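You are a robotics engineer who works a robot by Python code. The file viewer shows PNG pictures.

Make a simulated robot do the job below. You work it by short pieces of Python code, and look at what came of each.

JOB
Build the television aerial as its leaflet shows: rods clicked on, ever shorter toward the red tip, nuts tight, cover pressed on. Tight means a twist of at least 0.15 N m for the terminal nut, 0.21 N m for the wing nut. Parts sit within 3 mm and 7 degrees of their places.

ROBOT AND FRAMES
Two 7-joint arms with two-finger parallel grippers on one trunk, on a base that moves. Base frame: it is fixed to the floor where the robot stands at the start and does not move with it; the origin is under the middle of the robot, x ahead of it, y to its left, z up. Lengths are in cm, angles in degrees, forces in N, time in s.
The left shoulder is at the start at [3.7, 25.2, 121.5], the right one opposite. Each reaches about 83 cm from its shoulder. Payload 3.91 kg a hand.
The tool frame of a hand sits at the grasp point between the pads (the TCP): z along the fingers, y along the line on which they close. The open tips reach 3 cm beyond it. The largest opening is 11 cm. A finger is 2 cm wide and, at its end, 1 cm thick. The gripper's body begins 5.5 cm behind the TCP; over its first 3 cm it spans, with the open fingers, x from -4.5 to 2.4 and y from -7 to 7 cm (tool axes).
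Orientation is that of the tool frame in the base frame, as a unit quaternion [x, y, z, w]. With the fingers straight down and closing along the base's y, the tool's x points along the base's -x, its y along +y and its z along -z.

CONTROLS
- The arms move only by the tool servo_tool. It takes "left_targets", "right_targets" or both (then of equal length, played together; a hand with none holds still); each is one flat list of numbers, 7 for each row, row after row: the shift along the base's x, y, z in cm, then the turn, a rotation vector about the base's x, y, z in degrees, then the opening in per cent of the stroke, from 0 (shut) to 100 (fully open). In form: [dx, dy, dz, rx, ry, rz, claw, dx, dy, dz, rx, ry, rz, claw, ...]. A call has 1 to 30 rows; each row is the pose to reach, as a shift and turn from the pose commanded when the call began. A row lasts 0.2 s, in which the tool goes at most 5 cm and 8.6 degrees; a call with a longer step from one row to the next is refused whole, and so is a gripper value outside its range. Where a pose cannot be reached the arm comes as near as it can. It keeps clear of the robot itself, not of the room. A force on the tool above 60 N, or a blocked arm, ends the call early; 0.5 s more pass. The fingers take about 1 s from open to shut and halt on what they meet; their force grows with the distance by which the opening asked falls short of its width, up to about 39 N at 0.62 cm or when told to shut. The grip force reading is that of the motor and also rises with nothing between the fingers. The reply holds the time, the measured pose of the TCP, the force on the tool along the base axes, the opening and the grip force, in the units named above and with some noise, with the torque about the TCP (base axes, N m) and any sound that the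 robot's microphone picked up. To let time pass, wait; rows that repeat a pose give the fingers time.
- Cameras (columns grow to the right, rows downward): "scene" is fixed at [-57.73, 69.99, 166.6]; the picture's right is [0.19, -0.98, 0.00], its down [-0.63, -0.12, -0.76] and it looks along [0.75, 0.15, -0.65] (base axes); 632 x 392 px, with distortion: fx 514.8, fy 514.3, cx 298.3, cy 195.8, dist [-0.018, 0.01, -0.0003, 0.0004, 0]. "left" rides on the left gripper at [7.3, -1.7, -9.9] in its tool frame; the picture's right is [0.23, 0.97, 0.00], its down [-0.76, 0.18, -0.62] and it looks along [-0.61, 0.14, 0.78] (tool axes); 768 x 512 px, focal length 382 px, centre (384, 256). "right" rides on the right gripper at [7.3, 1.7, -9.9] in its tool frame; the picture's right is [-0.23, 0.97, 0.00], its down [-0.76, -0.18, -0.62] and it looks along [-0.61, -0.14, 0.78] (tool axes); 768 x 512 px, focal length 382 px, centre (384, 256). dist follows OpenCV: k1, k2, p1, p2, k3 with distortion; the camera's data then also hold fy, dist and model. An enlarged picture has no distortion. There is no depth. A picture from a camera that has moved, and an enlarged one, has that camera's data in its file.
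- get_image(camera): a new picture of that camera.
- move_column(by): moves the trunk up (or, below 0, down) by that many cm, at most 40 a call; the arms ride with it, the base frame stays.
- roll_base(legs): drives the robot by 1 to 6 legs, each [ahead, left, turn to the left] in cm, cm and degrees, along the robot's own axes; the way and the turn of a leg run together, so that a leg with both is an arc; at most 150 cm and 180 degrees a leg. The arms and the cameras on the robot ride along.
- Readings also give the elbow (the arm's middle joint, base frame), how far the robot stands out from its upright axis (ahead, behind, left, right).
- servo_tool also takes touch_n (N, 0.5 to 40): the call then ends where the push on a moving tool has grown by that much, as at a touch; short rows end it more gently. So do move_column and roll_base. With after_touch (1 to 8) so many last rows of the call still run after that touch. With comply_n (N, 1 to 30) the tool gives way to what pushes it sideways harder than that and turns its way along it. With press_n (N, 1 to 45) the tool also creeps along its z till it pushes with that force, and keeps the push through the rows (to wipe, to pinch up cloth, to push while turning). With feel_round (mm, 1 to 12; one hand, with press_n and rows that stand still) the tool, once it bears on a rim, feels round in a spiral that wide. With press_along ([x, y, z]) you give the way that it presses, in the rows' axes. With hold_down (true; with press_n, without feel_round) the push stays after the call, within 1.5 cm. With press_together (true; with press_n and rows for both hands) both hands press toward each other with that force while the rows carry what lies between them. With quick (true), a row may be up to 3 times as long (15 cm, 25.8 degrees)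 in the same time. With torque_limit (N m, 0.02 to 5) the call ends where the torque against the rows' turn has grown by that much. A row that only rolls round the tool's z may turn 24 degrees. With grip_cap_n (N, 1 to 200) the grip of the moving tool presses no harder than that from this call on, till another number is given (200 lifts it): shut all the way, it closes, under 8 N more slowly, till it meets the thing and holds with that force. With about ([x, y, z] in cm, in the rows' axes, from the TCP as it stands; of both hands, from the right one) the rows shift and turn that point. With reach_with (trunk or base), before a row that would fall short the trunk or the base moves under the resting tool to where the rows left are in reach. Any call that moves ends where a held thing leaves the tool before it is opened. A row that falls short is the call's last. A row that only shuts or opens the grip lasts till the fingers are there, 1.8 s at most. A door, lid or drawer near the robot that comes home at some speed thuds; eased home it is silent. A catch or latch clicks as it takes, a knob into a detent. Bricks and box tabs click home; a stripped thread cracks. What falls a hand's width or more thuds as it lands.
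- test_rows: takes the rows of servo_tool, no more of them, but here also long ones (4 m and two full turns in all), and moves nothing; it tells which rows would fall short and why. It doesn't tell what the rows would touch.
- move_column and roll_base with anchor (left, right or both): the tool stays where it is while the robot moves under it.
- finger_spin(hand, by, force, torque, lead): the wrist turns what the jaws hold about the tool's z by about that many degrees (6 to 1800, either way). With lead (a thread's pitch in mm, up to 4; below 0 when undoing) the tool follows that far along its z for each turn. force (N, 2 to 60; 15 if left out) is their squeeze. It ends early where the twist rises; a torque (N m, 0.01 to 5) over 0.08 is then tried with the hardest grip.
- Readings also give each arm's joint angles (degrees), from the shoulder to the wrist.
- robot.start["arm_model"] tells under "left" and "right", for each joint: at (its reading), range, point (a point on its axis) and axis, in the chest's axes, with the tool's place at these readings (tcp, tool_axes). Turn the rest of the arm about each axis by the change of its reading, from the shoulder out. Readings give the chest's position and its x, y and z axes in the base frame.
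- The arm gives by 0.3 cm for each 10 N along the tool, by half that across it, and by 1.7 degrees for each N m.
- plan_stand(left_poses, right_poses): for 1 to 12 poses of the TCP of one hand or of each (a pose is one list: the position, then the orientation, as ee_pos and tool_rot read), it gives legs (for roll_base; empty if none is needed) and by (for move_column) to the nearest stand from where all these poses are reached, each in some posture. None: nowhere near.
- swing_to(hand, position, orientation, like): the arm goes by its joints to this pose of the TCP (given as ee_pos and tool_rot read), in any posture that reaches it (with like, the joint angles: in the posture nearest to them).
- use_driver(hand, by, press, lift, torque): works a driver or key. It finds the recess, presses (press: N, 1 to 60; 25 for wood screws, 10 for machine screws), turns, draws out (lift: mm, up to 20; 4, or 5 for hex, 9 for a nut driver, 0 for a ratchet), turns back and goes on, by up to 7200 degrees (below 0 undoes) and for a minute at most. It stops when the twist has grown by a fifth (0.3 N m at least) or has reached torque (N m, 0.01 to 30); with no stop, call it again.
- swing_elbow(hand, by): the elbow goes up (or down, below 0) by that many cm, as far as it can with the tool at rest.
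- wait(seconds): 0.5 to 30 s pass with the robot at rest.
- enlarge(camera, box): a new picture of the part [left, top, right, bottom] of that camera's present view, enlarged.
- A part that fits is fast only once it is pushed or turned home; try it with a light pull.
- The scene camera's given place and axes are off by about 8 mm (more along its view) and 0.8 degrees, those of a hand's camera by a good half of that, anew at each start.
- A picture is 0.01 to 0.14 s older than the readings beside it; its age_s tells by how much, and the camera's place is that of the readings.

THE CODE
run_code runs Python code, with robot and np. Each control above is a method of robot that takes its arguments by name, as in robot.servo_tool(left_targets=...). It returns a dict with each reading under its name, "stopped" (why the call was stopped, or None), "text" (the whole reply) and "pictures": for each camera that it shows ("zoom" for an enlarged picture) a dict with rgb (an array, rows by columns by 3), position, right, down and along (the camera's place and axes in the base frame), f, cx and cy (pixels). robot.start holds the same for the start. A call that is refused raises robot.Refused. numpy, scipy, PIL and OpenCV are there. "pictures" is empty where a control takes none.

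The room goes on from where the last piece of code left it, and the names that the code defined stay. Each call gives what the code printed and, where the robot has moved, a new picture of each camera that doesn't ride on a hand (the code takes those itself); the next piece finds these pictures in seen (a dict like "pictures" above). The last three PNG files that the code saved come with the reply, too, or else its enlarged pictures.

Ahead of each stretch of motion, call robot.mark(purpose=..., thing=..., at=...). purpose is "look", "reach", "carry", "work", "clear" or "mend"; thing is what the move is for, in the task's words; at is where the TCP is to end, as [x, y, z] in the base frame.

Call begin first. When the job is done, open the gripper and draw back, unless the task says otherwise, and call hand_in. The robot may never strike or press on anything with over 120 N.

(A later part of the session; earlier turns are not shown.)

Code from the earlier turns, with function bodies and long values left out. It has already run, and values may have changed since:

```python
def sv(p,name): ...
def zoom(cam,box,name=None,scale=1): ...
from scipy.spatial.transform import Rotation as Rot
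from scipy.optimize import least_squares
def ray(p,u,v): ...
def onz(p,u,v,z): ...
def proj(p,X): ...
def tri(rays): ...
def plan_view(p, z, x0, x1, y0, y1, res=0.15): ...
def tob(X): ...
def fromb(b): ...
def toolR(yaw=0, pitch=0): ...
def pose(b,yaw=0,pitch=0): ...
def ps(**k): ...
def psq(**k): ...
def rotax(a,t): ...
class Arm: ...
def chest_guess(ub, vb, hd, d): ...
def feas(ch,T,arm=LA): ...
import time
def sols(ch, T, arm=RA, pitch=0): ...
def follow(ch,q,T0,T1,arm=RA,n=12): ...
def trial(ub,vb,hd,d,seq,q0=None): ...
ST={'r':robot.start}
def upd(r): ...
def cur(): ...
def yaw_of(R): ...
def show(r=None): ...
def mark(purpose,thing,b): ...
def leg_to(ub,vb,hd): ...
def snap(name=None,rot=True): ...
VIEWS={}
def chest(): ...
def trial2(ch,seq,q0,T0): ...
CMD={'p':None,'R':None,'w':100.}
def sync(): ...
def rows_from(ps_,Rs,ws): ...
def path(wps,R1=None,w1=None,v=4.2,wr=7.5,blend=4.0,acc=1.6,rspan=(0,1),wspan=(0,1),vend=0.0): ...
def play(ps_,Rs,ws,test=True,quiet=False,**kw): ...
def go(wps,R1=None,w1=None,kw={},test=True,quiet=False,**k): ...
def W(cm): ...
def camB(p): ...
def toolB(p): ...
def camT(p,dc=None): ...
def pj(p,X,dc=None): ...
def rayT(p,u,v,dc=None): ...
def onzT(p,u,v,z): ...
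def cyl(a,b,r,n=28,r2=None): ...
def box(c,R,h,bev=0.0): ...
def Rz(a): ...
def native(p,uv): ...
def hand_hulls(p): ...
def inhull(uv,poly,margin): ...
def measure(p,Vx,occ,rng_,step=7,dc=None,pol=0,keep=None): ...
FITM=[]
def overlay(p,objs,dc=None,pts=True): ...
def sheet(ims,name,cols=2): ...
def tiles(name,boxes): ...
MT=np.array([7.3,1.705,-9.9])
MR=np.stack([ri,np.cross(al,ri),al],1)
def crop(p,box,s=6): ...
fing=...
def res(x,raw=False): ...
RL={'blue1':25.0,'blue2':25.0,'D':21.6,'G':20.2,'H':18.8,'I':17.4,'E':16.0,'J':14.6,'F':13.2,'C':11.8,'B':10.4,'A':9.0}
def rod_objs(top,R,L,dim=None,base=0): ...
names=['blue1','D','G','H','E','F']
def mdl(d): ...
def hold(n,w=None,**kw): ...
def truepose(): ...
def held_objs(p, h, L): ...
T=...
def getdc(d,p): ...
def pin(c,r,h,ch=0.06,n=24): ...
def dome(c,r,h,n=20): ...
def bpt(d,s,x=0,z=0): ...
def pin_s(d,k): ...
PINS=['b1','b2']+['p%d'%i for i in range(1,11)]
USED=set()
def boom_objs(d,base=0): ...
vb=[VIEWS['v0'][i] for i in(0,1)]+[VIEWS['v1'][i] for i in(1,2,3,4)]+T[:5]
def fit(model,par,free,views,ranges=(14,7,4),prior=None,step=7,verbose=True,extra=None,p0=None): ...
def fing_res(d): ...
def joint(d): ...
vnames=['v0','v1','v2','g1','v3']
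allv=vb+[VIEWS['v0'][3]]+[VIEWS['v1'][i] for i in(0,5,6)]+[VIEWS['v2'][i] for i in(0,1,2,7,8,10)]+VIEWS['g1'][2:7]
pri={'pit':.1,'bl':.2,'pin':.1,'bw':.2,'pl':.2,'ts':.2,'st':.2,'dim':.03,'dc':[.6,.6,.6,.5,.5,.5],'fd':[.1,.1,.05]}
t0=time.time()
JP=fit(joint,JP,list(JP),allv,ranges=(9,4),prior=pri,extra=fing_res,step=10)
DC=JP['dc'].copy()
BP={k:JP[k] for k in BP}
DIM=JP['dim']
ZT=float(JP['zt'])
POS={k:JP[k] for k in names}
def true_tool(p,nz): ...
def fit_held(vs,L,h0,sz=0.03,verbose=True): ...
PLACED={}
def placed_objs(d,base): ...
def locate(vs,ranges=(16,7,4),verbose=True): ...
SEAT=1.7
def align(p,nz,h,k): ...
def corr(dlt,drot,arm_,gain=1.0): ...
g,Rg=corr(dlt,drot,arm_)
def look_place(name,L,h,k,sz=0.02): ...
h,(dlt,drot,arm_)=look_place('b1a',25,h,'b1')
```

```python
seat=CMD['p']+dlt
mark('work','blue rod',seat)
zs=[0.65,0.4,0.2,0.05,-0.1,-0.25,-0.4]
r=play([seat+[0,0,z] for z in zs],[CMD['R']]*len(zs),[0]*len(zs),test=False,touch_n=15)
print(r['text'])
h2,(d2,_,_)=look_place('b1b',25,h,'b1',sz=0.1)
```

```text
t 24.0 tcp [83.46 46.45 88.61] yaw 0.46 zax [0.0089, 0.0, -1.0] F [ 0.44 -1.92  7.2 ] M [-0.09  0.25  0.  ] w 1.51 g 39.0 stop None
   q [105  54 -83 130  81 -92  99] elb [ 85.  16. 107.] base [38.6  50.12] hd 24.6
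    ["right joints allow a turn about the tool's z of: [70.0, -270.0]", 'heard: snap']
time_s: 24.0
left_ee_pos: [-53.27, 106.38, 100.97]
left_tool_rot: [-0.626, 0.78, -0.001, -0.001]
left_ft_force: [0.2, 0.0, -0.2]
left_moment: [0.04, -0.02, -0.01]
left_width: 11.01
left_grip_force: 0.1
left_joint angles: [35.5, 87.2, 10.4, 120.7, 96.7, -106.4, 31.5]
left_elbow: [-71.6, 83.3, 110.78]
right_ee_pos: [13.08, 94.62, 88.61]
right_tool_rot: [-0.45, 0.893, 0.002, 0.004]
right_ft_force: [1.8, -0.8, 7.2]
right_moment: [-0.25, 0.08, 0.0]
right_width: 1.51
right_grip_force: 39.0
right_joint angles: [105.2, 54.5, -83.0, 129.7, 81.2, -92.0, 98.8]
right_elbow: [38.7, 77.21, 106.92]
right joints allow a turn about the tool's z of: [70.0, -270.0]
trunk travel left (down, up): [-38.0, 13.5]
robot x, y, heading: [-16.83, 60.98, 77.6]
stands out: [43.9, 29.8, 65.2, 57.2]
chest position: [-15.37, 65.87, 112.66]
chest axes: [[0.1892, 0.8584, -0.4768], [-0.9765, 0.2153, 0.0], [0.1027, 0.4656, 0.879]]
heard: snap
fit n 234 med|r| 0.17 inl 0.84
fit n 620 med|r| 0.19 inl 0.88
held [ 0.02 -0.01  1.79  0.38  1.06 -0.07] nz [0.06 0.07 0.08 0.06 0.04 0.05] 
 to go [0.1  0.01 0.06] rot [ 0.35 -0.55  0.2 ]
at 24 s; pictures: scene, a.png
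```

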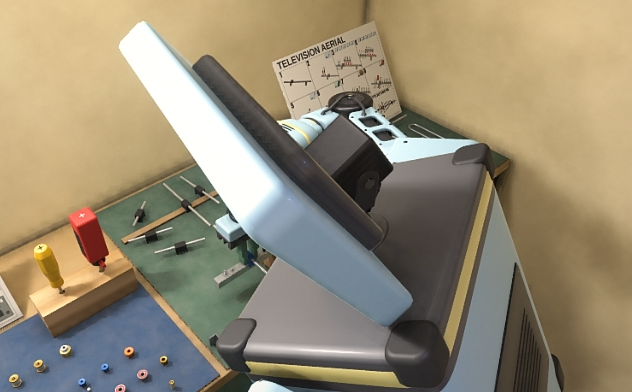

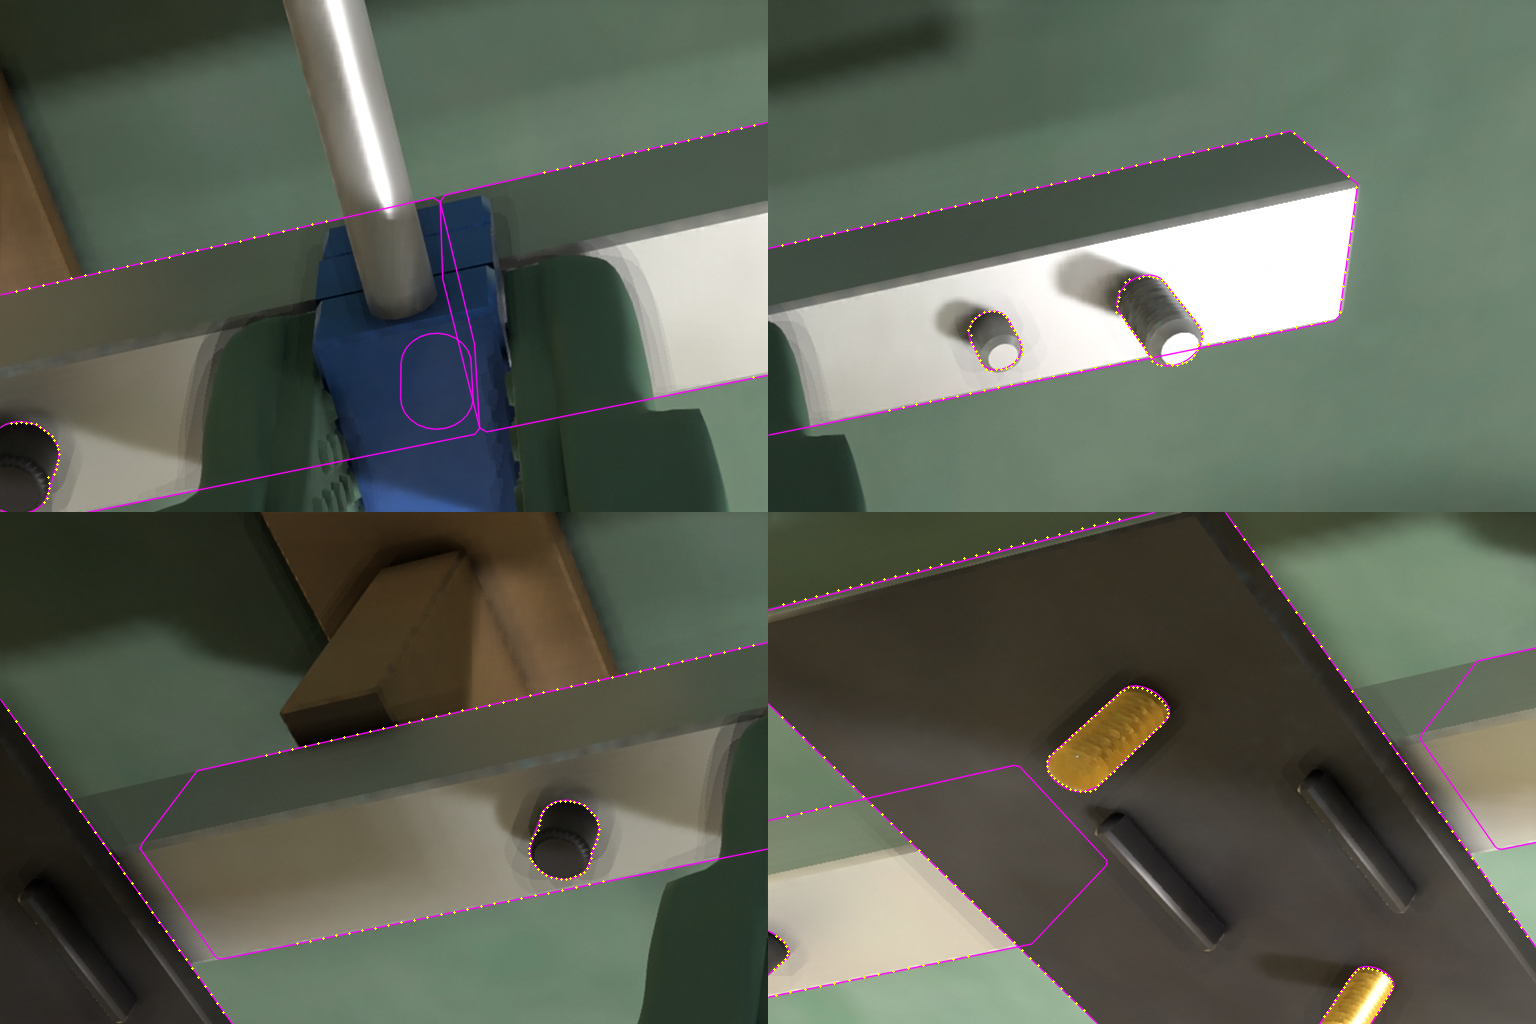

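```python
def rod_objs(top,R,L,dim=None,base=0,near=None):
    hl,hw,H,rd,rr=DIM if dim is None else dim
    top=np.array(top,float); ex=R[:,0]; ez=R[:,2]; ax=top-rd*ez
    return [dict(V=box(top-ez*H/2,R,[hl,hw,H/2],0.05),occ=[base+1,base+2]),
            dict(V=cyl(ax-ex*hl,ax-ex*L/2,rr),occ=[] if near else [base],pol=-1),dict(V=cyl(ax+ex*hl,ax+ex*L/2,rr),occ=[base],pol=-1)]
def fit_held(vs,L,h0,sz=0.03,verbose=True):
    def m(d):
        top,Rr=held_objs(vs[0],d['h'],L); ob=rod_objs(top,Rr,L,near=True)
        for o in ob: o['held']=True
        for o in ob[1:]: o['step']=8; o['keep']=(lambda X:np.linalg.norm(X-top,axis=1)<L/2-0.8)
        ob[1]['step']=4
        return ob
    d=fit(m,{'h':h0},['h'],vs,ranges=(20,8,4),step=5,prior={'h':[.3,.05,sz,.15,0.15,0.5]},verbose=verbose)
    return d['h'],m(d)
for nm in ('v3','b1a','b1b'): 
    vs=[VIEWS[nm][i] for i in ((0,5,6) if nm=='v3' else (0,1,2))]
    print(nm,fit_held(vs,25,np.array([-0.03,0,1.81,0,0,-0.2]),0.02)[0])
mark('work','blue rod',CMD['p']+[0,0,0.35])
p_=CMD['p']+[0,0,0.36]
r=play([p_]*3,[CMD['R']]*3,[0]*3,test=False)
```

```text
fit n 623 med|r| 0.28 inl 0.95
v3 [-0.02 -0.01  1.78  0.03 -0.01 -0.19]
fit n 666 med|r| 0.30 inl 0.97
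b1a [-0.02 -0.01  1.78  0.03 -0.02 -0.17]
fit n 668 med|r| 0.32 inl 0.96
b1b [-0.02 -0.01  1.78  0.04 -0.02 -0.15]
t 24.7 tcp [83.48 46.45 88.61] yaw 0.31 zax [0.0036, -0.0018, -1.0] F [ 0.34 -0.12 -2.3 ] M [-0.06  0.3   0.04] w 1.51 g 39.0 stop None
   q [105  54 -83 130  82 -92  99] elb [ 85.  16. 107.] base [38.6  50.12] hd 24.6
    ['right_mean force: [0.71, 1.19, -2.3]', "right joints allow a turn about the tool's z of: [70.0, -270.0]"]
at 25 s; pictures: scene
```

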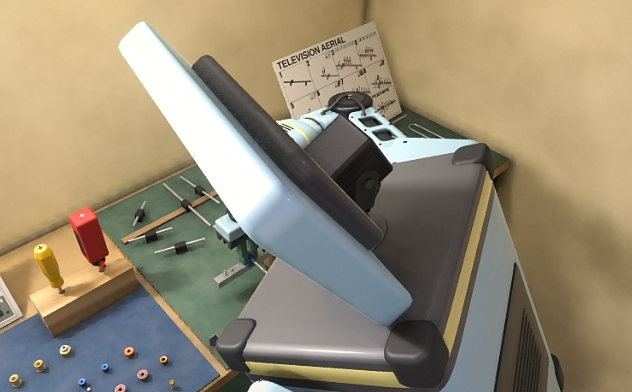

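```python
SEAT=1.67
PLACED['b1']=(25,SEAT); USED.add('b1')
def release(thing,w=2.6):
    mark('clear',thing,CMD['p']+[0,0,5]); hold(1,W(w),quiet=True)
release('blue rod')
p0_=CMD['p'].copy()
mark('reach','second blue rod',[87,-19.7,88.5])
go([p0_+[0,0,6],[86.5,-17,95],[87,-19.7,88.5]],toolR(6.5),W(2.6),blend=5,v=4.8)
P4=snap('a.png')
```

```text
t 29.4 tcp [ 87.05 -19.75  88.58] yaw 6.72 zax [-0.0003, 0.0045, -1.0] F [-0.76 -0.32 -0.3 ] M [-0.   -0.01 -0.02] w 2.6 g 0.0 stop None
   q [111 109 -96  57  99 -81 -35] elb [ 62.  -3. 112.] base [38.6  50.12] hd 24.6
    ["right joints allow a turn about the tool's z of: [200.0, -130.0]"]
at 29 s; pictures: scene, a.png
```

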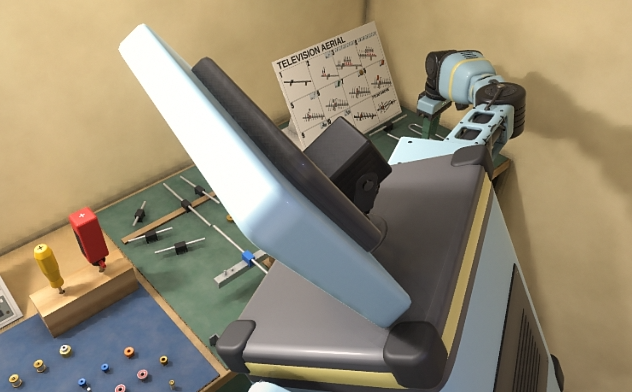

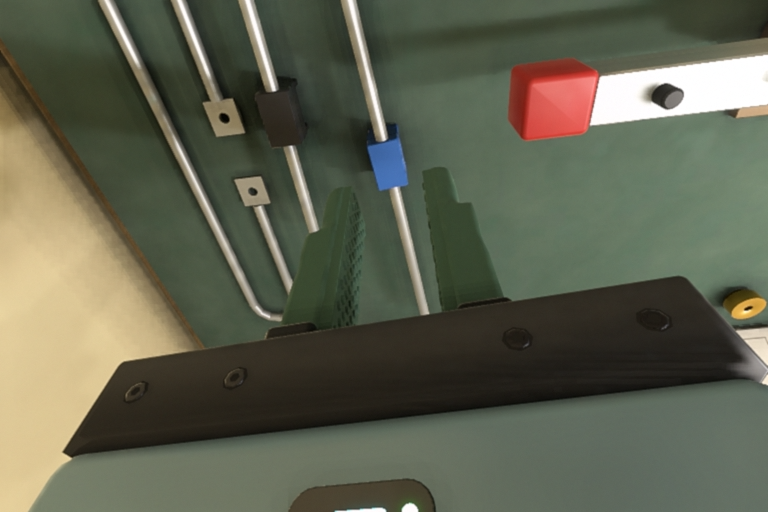

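```python
def fit_rods(vs,init,ranges=(25,10,4),name='a.png',free_z=False):
    ks=list(init)
    def m(d):
        out=[]
        for k in ks:
            u,v,yw=d[k]; c=np.array([u,v,float(d['zt'])]); ob=rod_objs(c,Rz(yw),RL[k]-0.3,None,len(out))
            for o in ob[1:]: o['step']=14; o['keep']=(lambda X,c=c,L=RL[k]:np.linalg.norm(X-c,axis=1)<L/2-1.0)
            out+=ob
        return out
    d=fit(m,dict(init,zt=ZT),ks+(['zt'] if free_z else []),vs,ranges=ranges,step=6,prior={'zt':.08})
    print({k:np.round(d[k],2).tolist() for k in d})
    if name: sheet([overlay(p,m(d)) for p in vs[:4]],name)
    return d
def box_at(p,X,w=180):
    uv=pj(p,X); l=int(np.clip(uv[0]-w/2,0,768-w)); t=int(np.clip(uv[1]-w/3,0,512-w*2/3)); return [l,t,l+w,t+int(w*2/3)]
def rod_guess(p,clip,a,b):
    c=onzT(p,*clip,ZT); A=onzT(p,*a,ZT-.45); B=onzT(p,*b,ZT-.45); d=B-A; return [c[0],c[1],np.degrees(np.arctan2(d[1],d[0]))]
ini={'blue2':rod_guess(P4,(388,166),(350,5),(421,310)),'J':rod_guess(P4,(279,121),(247,5),(311,228))}; print(ini)
T=tiles('v4',[[300,100,480,220],[190,50,370,170],[200,0,440,160],[200,160,440,320],[170,80,350,200],[500,30,740,190],[60,0,330,180]])
d=fit_rods(T[:4],ini,free_z=False)
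POS.update({k:d[k] for k in ini})
print(onzT(P4,224,118,78.8),onzT(P4,253,191,78.8),onzT(P4,107,5,78.8),onzT(P4,250,300,78.8))
print('wall',onzT(P4,5,60,78.5),onzT(P4,195,348,78.5))
sv(T[4],'b.png')
```

```text
{'blue2': [np.float64(87.95581230657135), np.float64(-20.03887518892489), np.float64(5.902302685009998)], 'J': [np.float64(85.03591690973165), np.float64(-25.008762504863263), np.float64(0.1411331126990667)]}
fit n 706 med|r| 0.77 inl 0.75
{'blue2': [87.96, -20.05, 6.56], 'J': [85.02, -25.01, 0.79], 'zt': 80.77}
[ 85.16 -28.49  78.8 ] [ 89.57 -28.39  78.8 ] [ 79.7  -31.83  78.8 ] [ 98.51 -31.65  78.8 ]
wall [ 81.27 -38.32  78.5 ] [103.9  -38.49  78.5 ]
at 29 s; pictures: a.png, b.png
```

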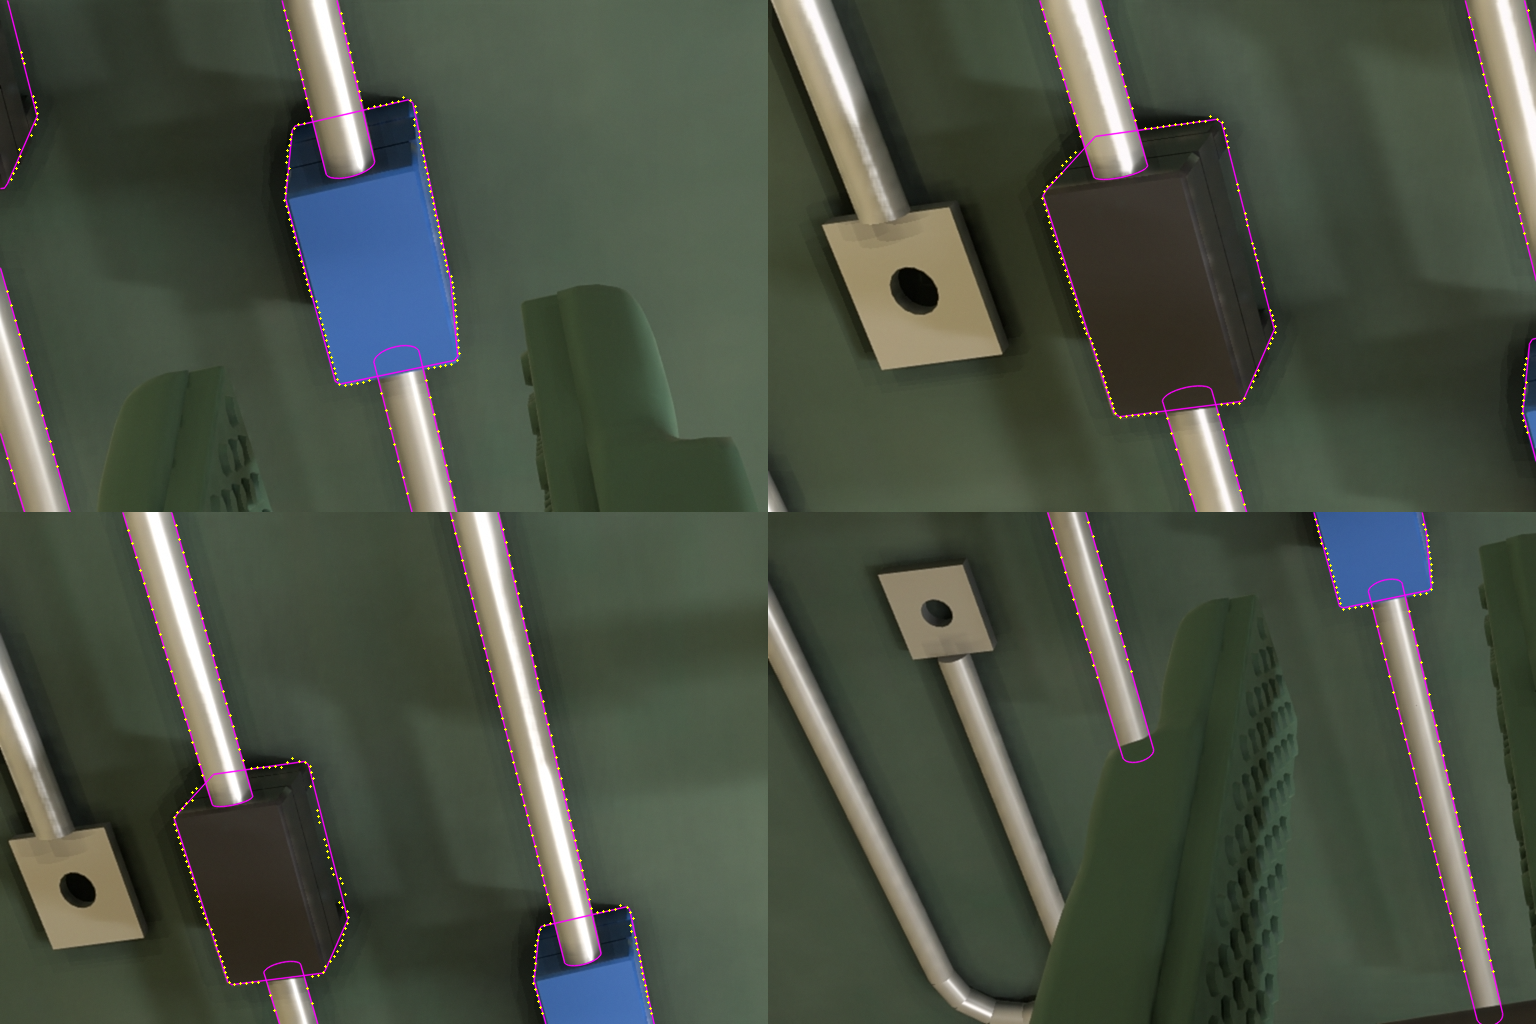

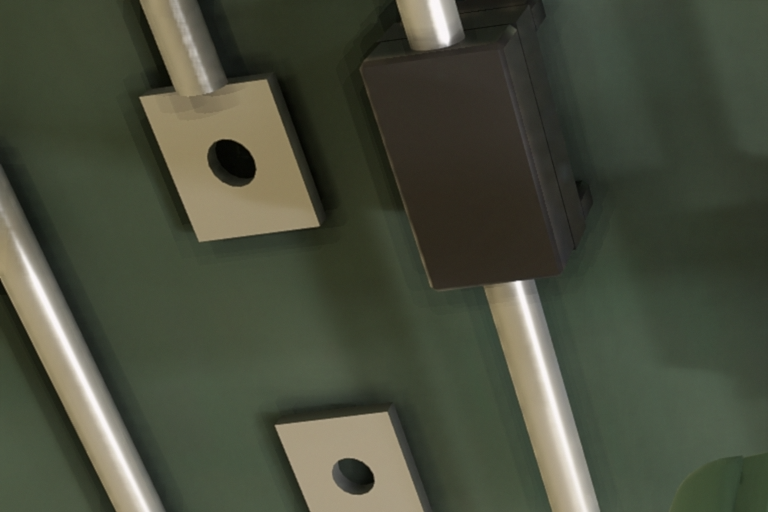

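```python
d=fit_rods(T[:4],{k:POS[k] for k in ini},ranges=(6,4),free_z=True,name=None)
def grip(k,thing,pos=None):
    u,v,yw=POS[k] if pos is None else pos
    mark('reach',thing,[u,v,ZT+1.79])
    go([[u,v,ZT+4.3],[u,v,ZT+1.79]] if CMD['p'][2]>ZT+5 else [[u,v,ZT+1.79]],toolR(yw),None,v=2.6,acc=1.1,blend=1.5,rspan=(0,0.7),quiet=True)
    r=hold(1,0)
    T=tiles('g_'+k,[[290,110,470,230],[290,0,470,120],[300,190,480,310]])
    t,R=toolB(T[0]); hz=(t[2]+cur()[0][2]+CMD['p'][2])/3-ZT
    h,ob=fit_held(T,RL[k],np.array([0,0,hz,0,0,-0.1]),0.02); print('hz',hz,'held',h)
    sheet([overlay(p,ob) for p in (T[0],T[2])],'b.png')
    return h
def place_pose(h,k,above=1.0):
    R=toolR(BP['o'][3])@Rot.from_rotvec(h[3:6],degrees=True).as_matrix().T
    return bpt(BP,pin_s(BP,k),0,SEAT+above)-R@h[:3],R
h=grip('blue2','second blue rod')
assert 1.35<ST['r']['right_width']<1.7
g,Rg=place_pose(h,'b2'); p0_=CMD['p'].copy()
mark('carry','second blue rod',g-[0,0,1])
go([p0_+[0,0,12.5],g+[0,0,5],g],Rg,blend=4,v=4.8,rspan=(0.1,0.85))
h,(dlt,drot,arm_)=look_place('b2a',25,h,'b2')
```

```text
fit n 719 med|r| 0.49 inl 0.82
{'blue2': [87.87, -20.04, 6.55], 'J': [84.96, -24.95, 0.76], 'zt': 80.99}
t 31.0 tcp [ 88.02 -20.04  82.67] yaw 6.72 zax [0.0008, 0.0018, -1.0] F [-0.   0.5  0.5] M [0.   0.   0.01] w 1.51 g 39.0 stop None
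   q [ 113  104 -111   51  109  -71  -38] elb [ 65.  -3. 111.] base [38.6  50.12] hd 24.6
    ['right_mean force: [-0.12, -0.05, 0.24]', "right joints allow a turn about the tool's z of: [210.0, -130.0]"]
fit n 707 med|r| 0.11 inl 0.97
hz 1.8464390573018932 held [ 0.08 -0.    1.82  0.09 -0.06  0.09]
t 35.2 tcp [83.63 42.17 89.81] yaw 0.87 zax [0.0027, 0.0009, -1.0] F [0.66 1.12 2.4 ] M [ 0.03 -0.07  0.02] w 1.51 g 39.1 stop None
   q [109  63 -84 134  84 -91  94] elb [ 83.  11. 108.] base [38.6  50.12] hd 24.6
    ["right joints allow a turn about the tool's z of: [80.0, -260.0]"]
fit n 652 med|r| 0.67 inl 0.97
fit n 857 med|r| 0.23 inl 0.86
held [ 0.2   0.03  1.9   0.14 -0.53  0.03] nz [ 0.06 -0.06  0.09  0.13 -0.08  0.07] 
 to go [ 0.1  -0.05 -1.  ] rot [ 0.    0.68 -0.36]
at 35 s; pictures: scene, b.png, a.png
```

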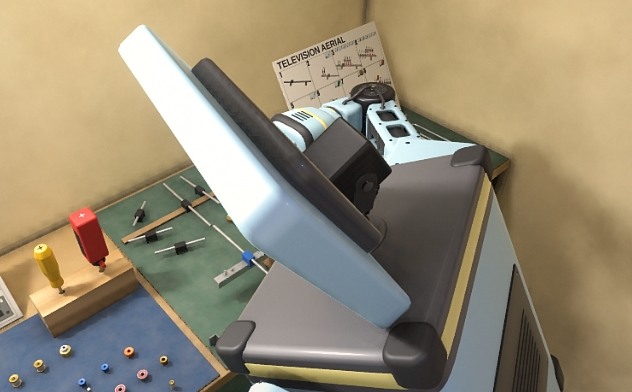

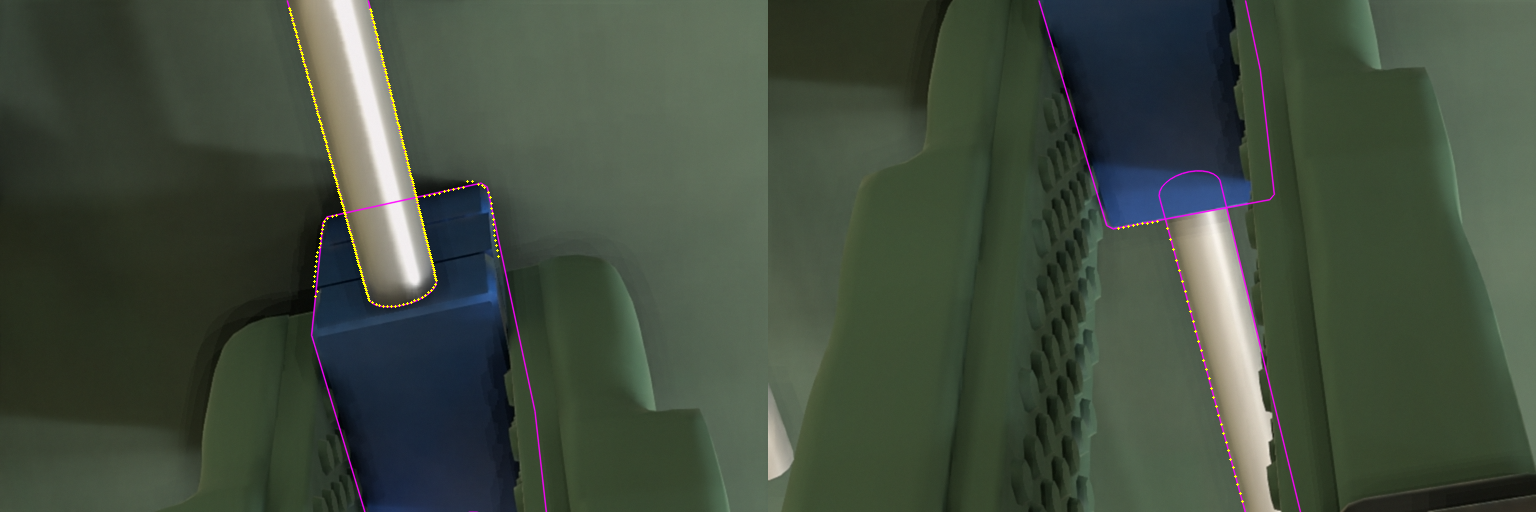

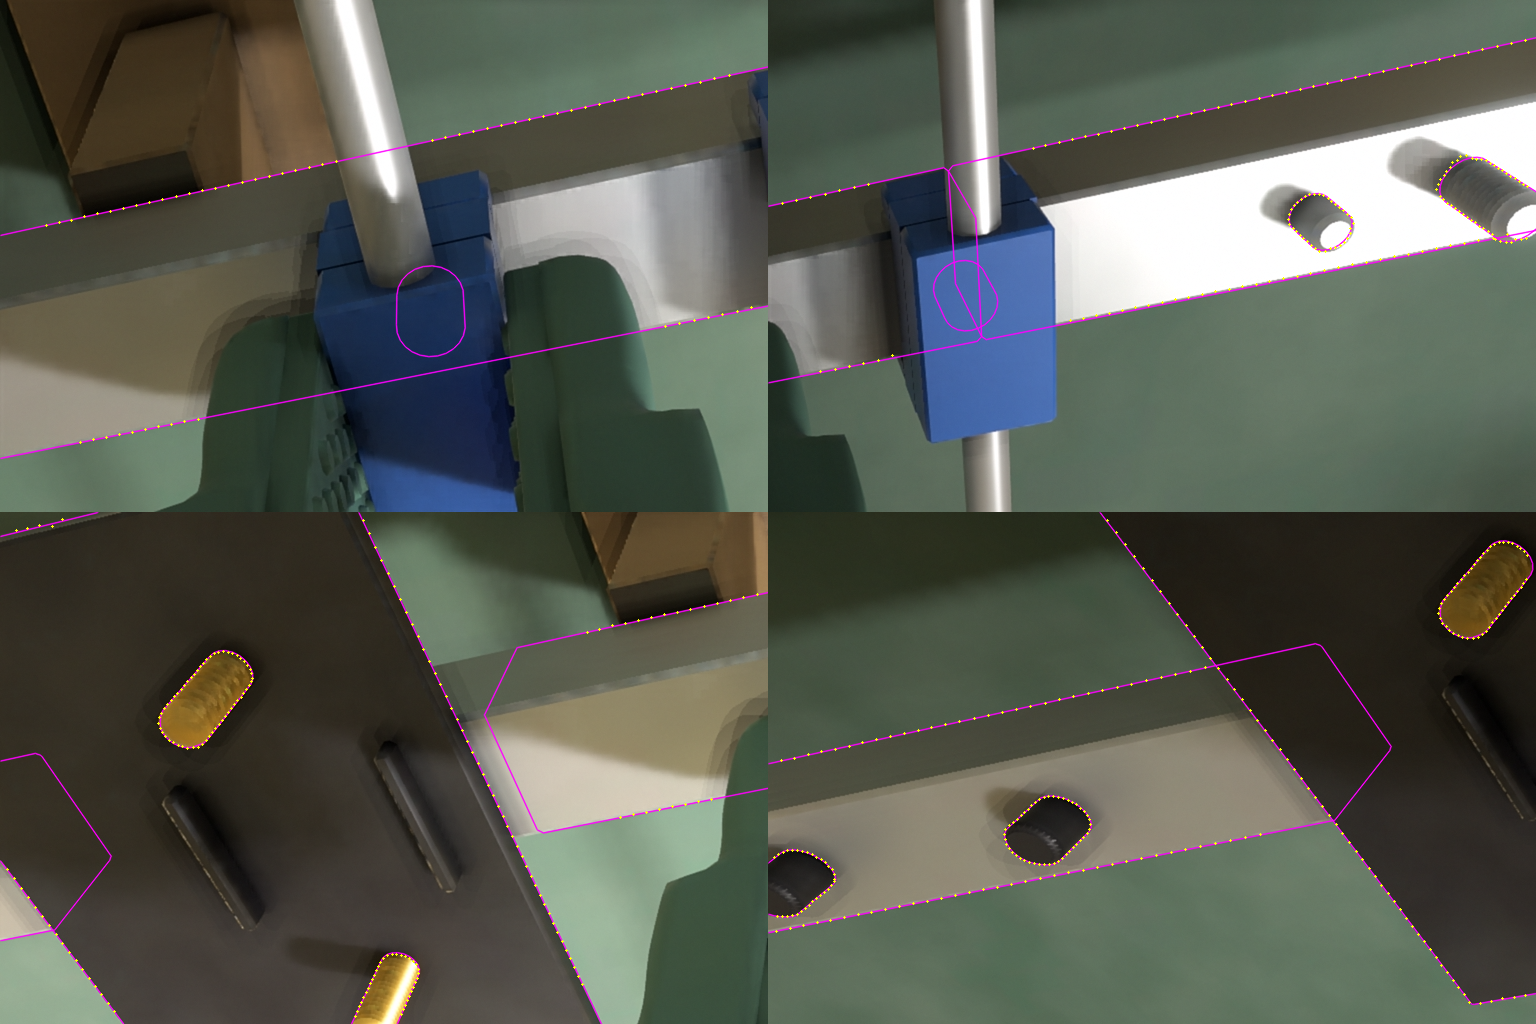

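```python
def fit_held(vs,L,h0,sz=0.03,verbose=True,sp=0.15):
    def m(d):
        top,Rr=held_objs(vs[0],d['h'],L); ob=rod_objs(top,Rr,L,near=True)
        for o in ob: o['held']=True
        for o in ob[1:]: o['step']=8; o['keep']=(lambda X:np.linalg.norm(X-top,axis=1)<L/2-0.8)
        ob[1]['step']=4
        return ob
    d=fit(m,{'h':h0},['h'],vs,ranges=(20,8,4),step=5,prior={'h':[.3,.05,sz,.15,sp,0.5]},verbose=verbose)
    return d['h'],m(d)
for nm in ('g_blue2','b2a','b1a'):
    hh,ob=fit_held(VIEWS[nm][:3],25,np.array([0.08,0,1.82,0,0,0.0]),0.1,sp=5); print(nm,hh)
    if nm=='b2a': sheet([overlay(p,ob) for p in VIEWS[nm][:3]]+[overlay(VIEWS['g_blue2'][1],[])],'b.png')
snap('a.png')
```

```text
fit n 708 med|r| 0.06 inl 0.97
g_blue2 [ 0.1   0.    1.78  0.09 -0.3   0.05]
fit n 650 med|r| 0.11 inl 0.96
b2a [ 0.12  0.01  2.09  0.01 -0.76 -0.03]
fit n 665 med|r| 0.19 inl 0.97
b1a [ 0.01 -0.01  1.73  0.02 -0.23 -0.2 ]
at 35 s; pictures: b.png, a.png
```

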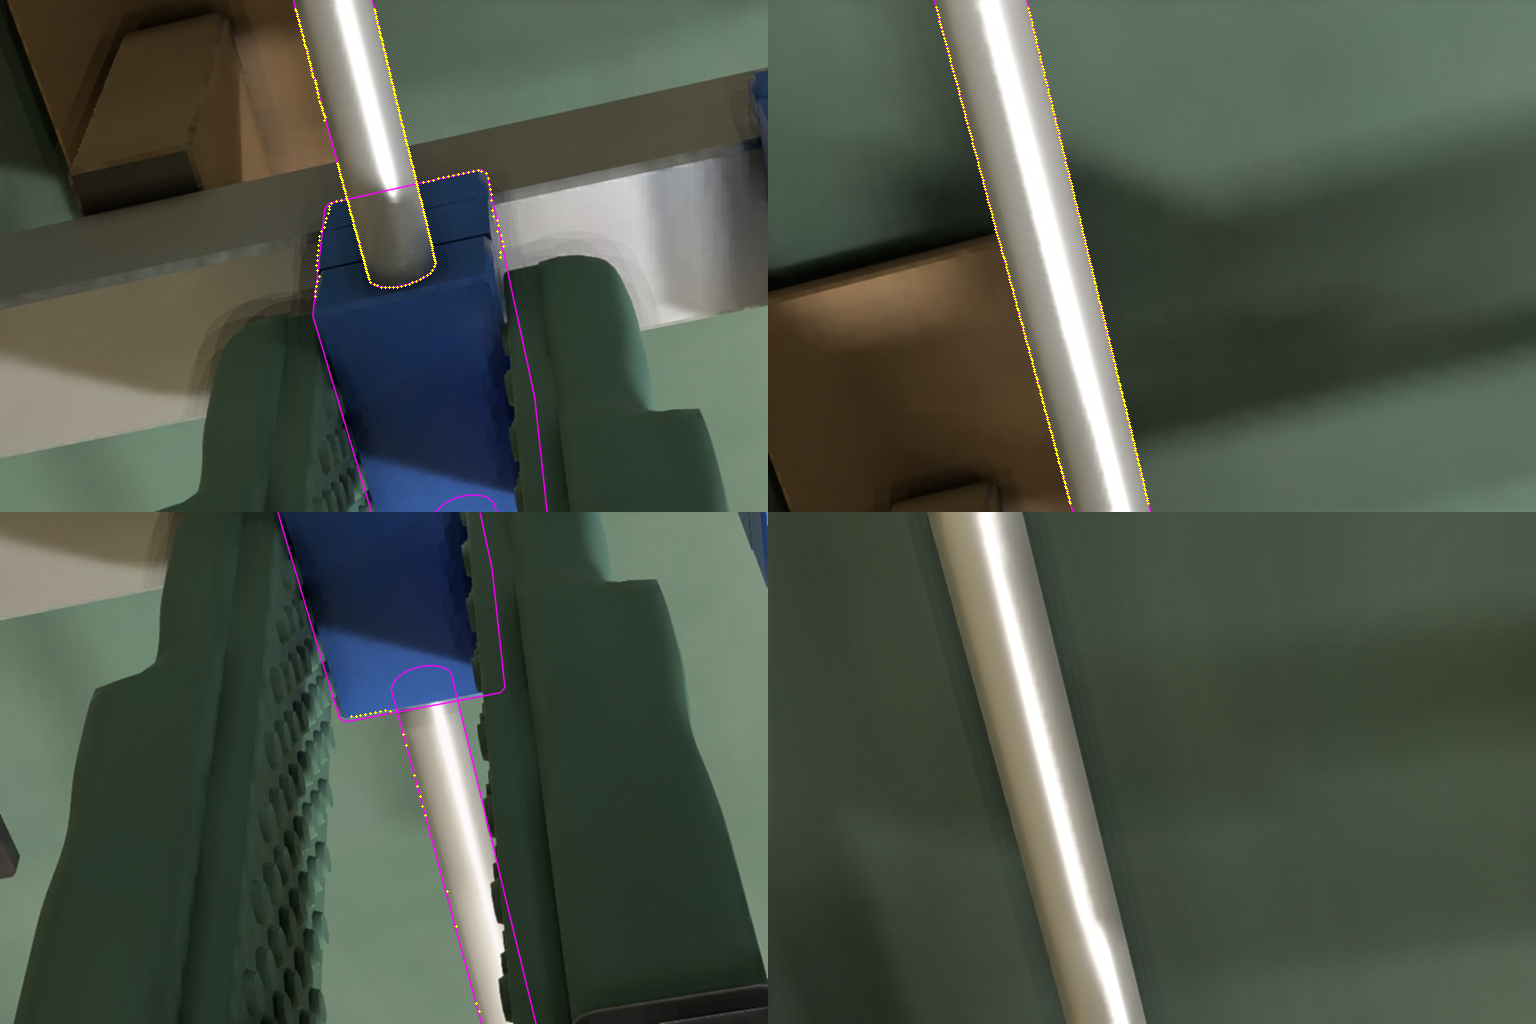

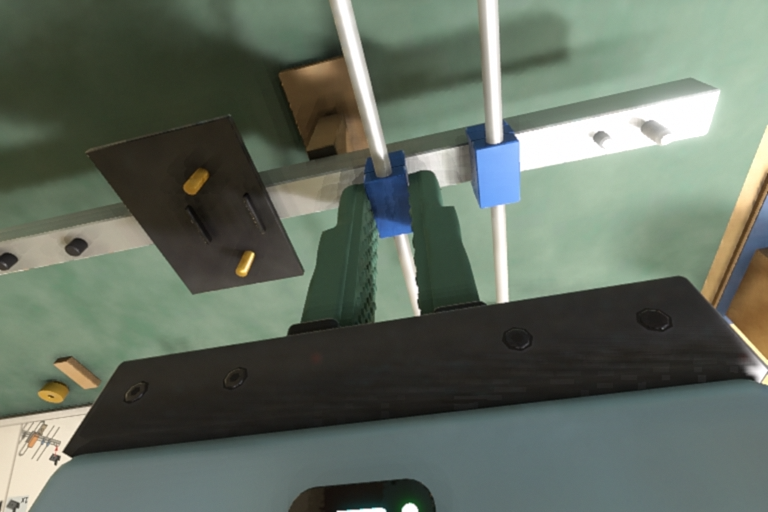

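```python
def held_now(vs,L,h0):
    h0=np.array(h0,float); h0[4]=-0.25
    hh,ob=fit_held(vs,L,h0,0.15,sp=1.5)
    return hh+np.array([-0.015,0,0.025,0,0.25,0]),ob
def look_place(name,L,h,k):
    T=tiles(name,[[290,110,470,230],[290,0,470,120],[300,190,480,310],[430,70,670,230],[140,130,350,270],[0,160,210,300],[588,40,768,160]])
    h,ob=held_now(T[:3],L,h)
    for p in T: p['occ']=[o['V'] for o in ob]
    nz=locate([T[0]]+T[3:]); res_=align(T[0],nz,h,k)
    print('held',h,'nz',nz,'\n to go',res_[0],'rot',res_[1])
    bo=boom_objs(BP)
    sheet([overlay(T[0],bo[:0]+ob,DC)]+[overlay(p,bo,DC+nz) for p in (T[3],T[4],T[5])],'a.png')
    return h,res_
h,(dlt,drot,arm_)=look_place('b2b',25,np.array([0.12,0,2.09,0,0,0]),'b2')
def press_home(dlt,drot,arm_,thing,deep=0.42):
    dr=drot*np.array([0.7,0.7,1.0]); dr[np.abs(drot)<0.25]=0
    seat,Rg=corr(dlt,dr,arm_); top=-dlt[2]
    mark('work',thing,seat)
    zs=[max(top-0.15,0.75),0.55,0.3,0.08,-0.1,-0.27,-deep]
    r=play([seat+[0,0,z] for z in zs],[Rg]*len(zs),[0]*len(zs),test=False,touch_n=18)
    return r,seat
r,seat=press_home(dlt,drot,arm_,'second blue rod')
h,(d2,_,_)=look_place('b2c',25,h,'b2')
```

```text
fit n 649 med|r| 0.13 inl 0.96
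fit n 847 med|r| 0.24 inl 0.87
held [ 0.08  0.    2.15  0.   -0.35 -0.01] nz [ 0.07 -0.06  0.09  0.13 -0.08  0.07] 
 to go [-0.01 -0.03 -0.75] rot [-0.14  0.49 -0.4 ]
t 36.9 tcp [83.66 42.18 89.79] yaw 0.46 zax [-0.0089, -0.0, -1.0] F [0.9 0.3 1.8] M [-0.02 -0.04  0.04] w 1.51 g 38.5 stop stopped in row 6 (right hand): the force on the tool changed by as much as was asked; the commanded pose now lies on the row's line, as far along as the tool got
   q [108  63 -84 133  85 -91  94] elb [ 83.  11. 108.] base [38.59 50.13] hd 24.6
    ["right joints allow a turn about the tool's z of: [70.0, -260.0]", "stopped in row 6 (right hand): the force on the tool changed by as much as was asked; the commanded pose now lies on the row's line, as far along as the tool got"]
fit n 662 med|r| 0.14 inl 0.96
fit n 829 med|r| 0.25 inl 0.87
held [ 0.08  0.    2.15 -0.03 -0.18 -0.03] nz [-0.04 -0.03  0.07  0.02 -0.03  0.01] 
 to go [ 0.   -0.05 -0.73] rot [-0.13 -0.35  0.09]
at 37 s; pictures: scene, a.png
```

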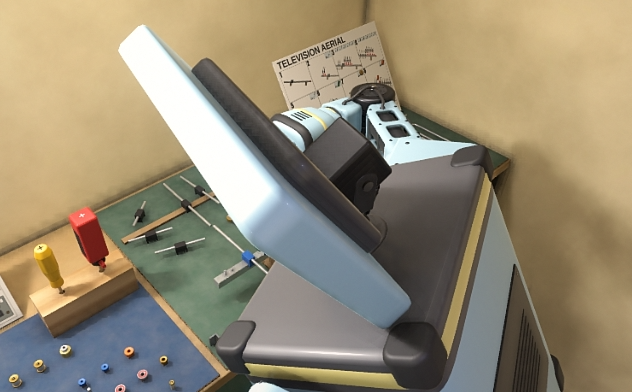

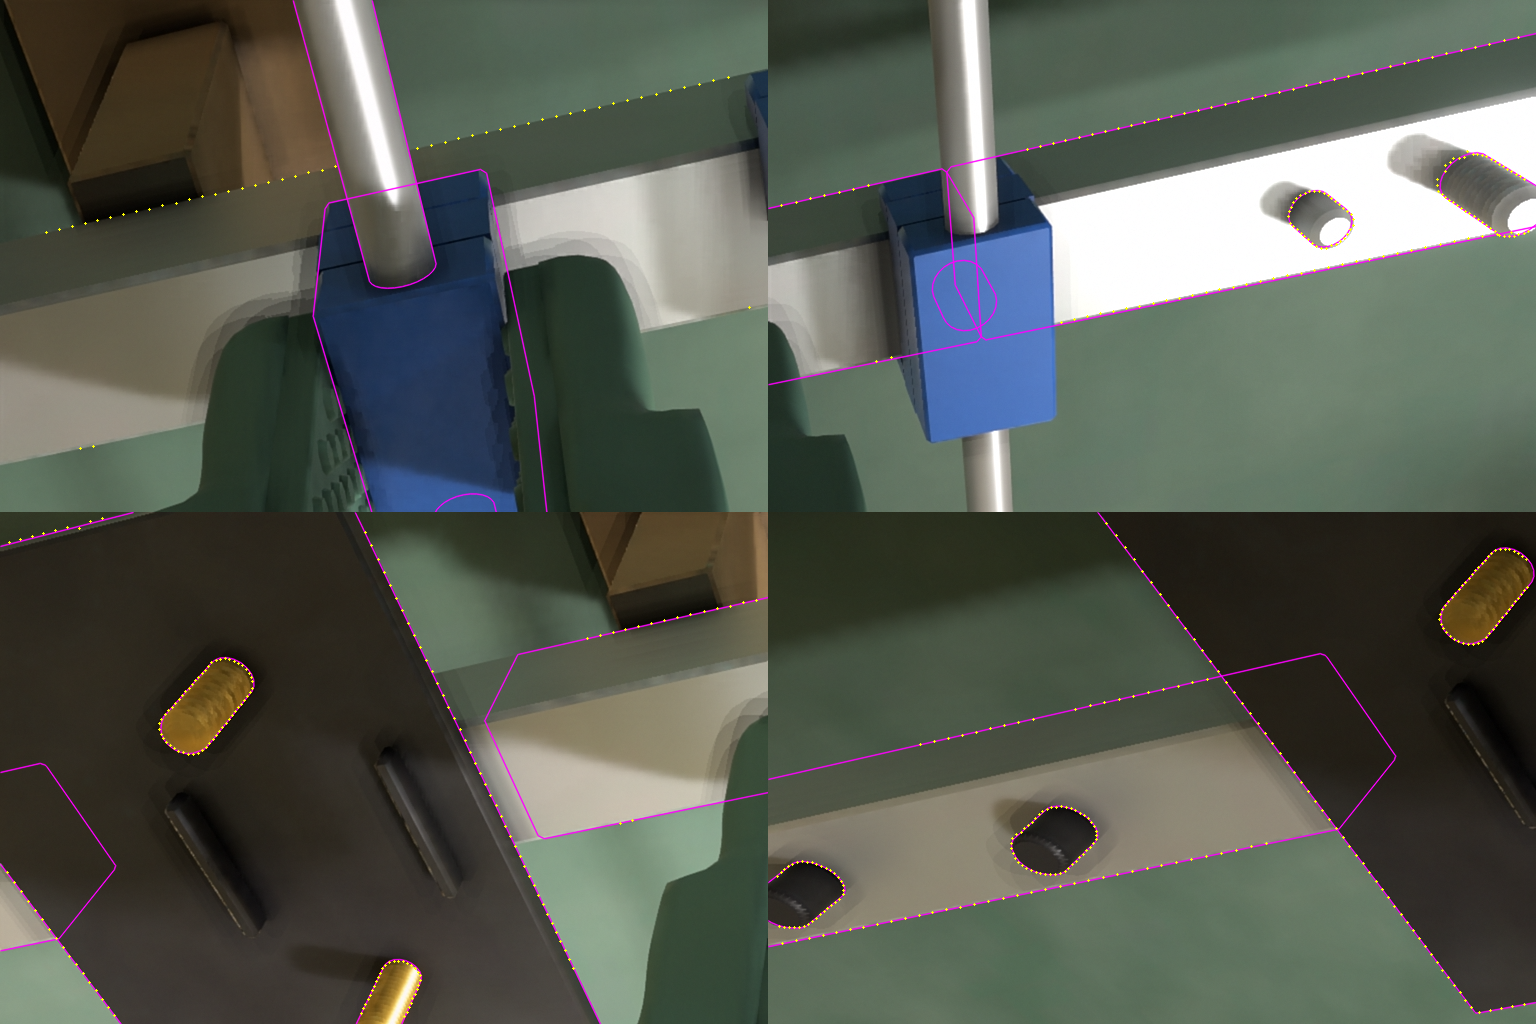

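```python
mark('mend','second blue rod',seat)
r=play([CMD['p']]*2,[CMD['R']]*2,[0]*2,test=False,press_n=12,feel_round=2)
h,(d2,_,_)=look_place('b2d',25,h,'b2')
```

```text
t 39.1 tcp [83.71 42.26 89.16] yaw 0.56 zax [-0.0018, 0.0009, -1.0] F [-1.58  2.44 -0.5 ] M [ 0.03 -0.   -0.01] w 1.51 g 38.9 stop stopped in row 2 (right hand): it sank and bears again, or is held from two sides; the commanded pose is now the measured one
   q [107  63 -84 133  84 -90  94] elb [ 83.  11. 108.] base [38.61 50.13] hd 24.6
    ['right_mean force: [-0.6, -0.41, 5.54]', "right joints allow a turn about the tool's z of: [80.0, -260.0]", 'the right tool went since the first touch: [-0.03, 0.02, -0.08]', 'heard: snap', 'stopped in row 2 (right hand): it sank and bears again, or is held from two sides; the commanded pose is now the measured one']
fit n 684 med|r| 0.15 inl 0.96
fit n 792 med|r| 0.25 inl 0.86
held [ 0.07 -0.    2.19  0.06  0.87  0.11] nz [ 0.06  0.11 -0.03  0.11 -0.12  0.03] 
 to go [ 0.08 -0.01 -0.01] rot [-0.06 -0.93  0.22]
at 39 s; pictures: scene, a.png
```

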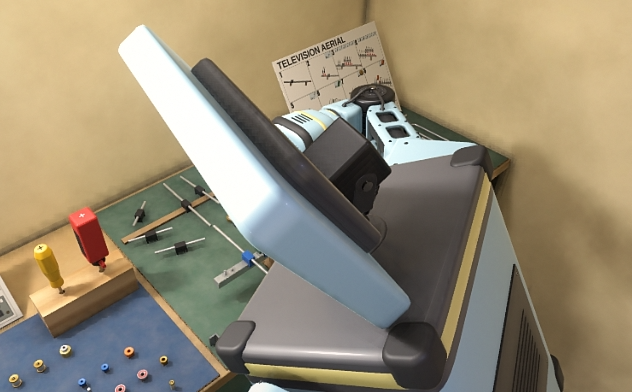

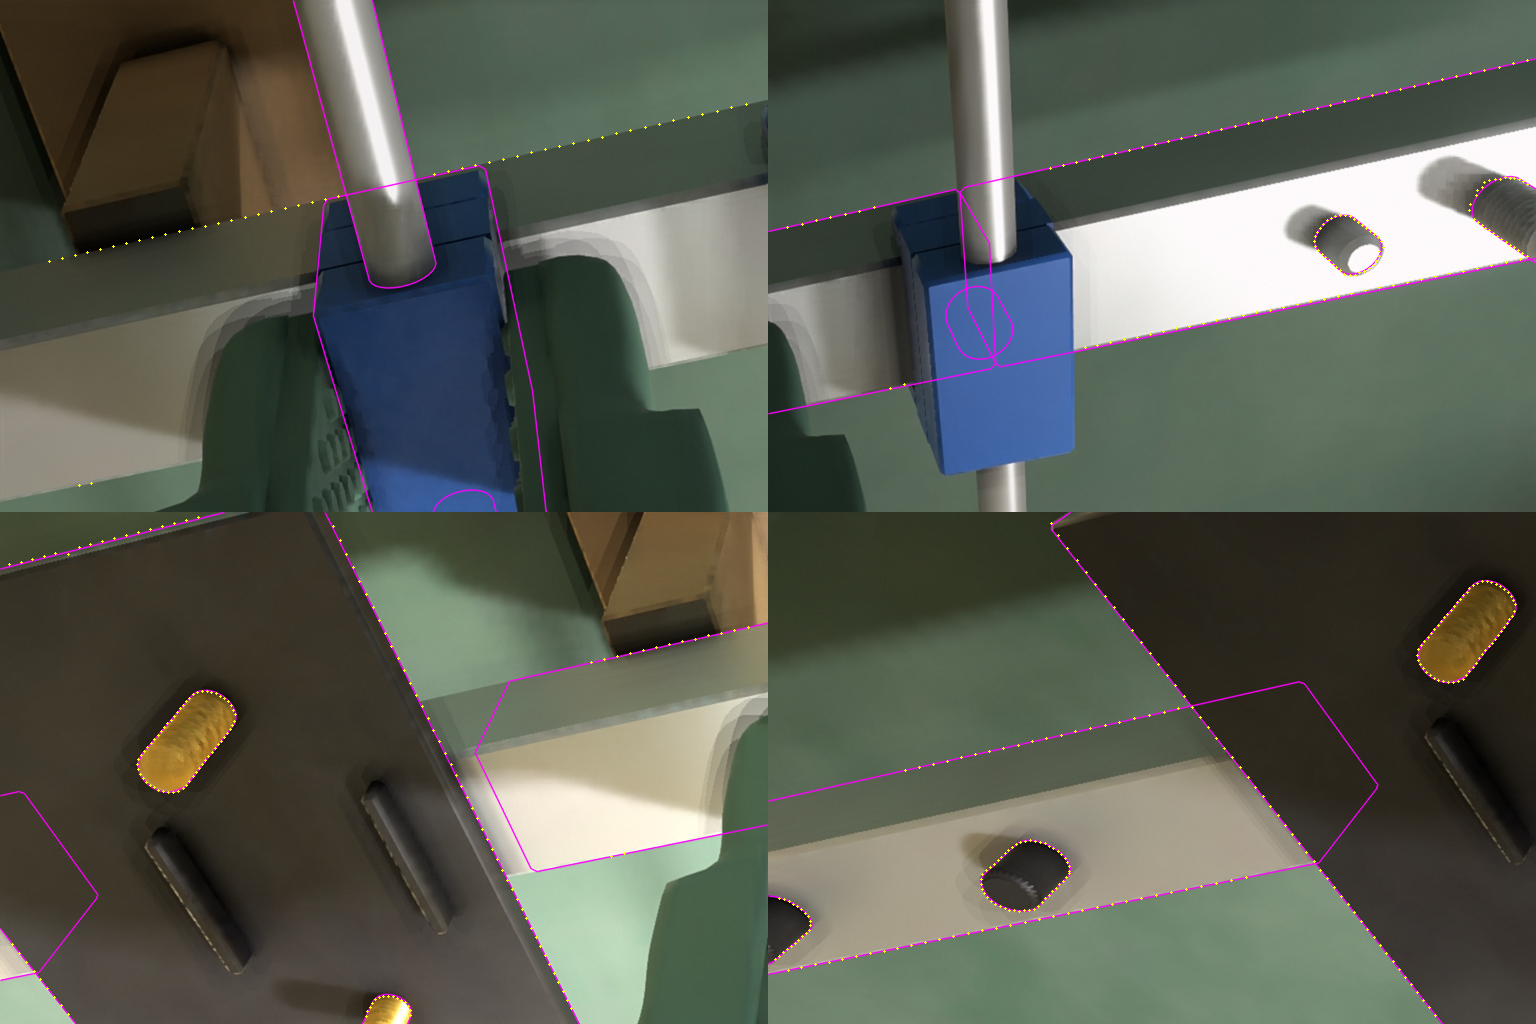

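```python
def pull(thing,dz=0.13):
    mark('work',thing,CMD['p']+[0,0,dz]); z0=cur()[0][2]
    r=play([CMD['p']+[0,0,dz]]*3,[CMD['R']]*3,[0]*3,test=False,quiet=True)
    print('pull: mean F',tob(r['right_mean force']),'rose %.2f'%(cur()[0][2]-z0),[l for l in r['text'].split('\n') if 'heard' in l])
    return r
r=pull('second blue rod',0.14)
T=VIEWS['b2d']; nz=np.array([0.06,0.11,-0.03,0.11,-0.12,0.03]); 
for p in T: p['occ']=[]
def m(d):
    x_,s_,z_,yw=d['x']; ob=rod_objs(bpt(BP,pin_s(BP,'b1')+s_,x_,z_),Rz(BP['o'][3]+yw),25,near=True)
    return ob
nm='nz_b2d'
d=fit(m,{'x':[0,0,1.67,0],nm:nz},['x'],[T[3]],ranges=(8,4),step=5); print(d['x'])
```

```text
pull: mean F [-1.44  2.68 -2.71] rose 0.00 []
fit n 263 med|r| 0.37 inl 0.88
[-0.07 -0.03  1.72  0.03]
at 40 s; pictures: scene
```

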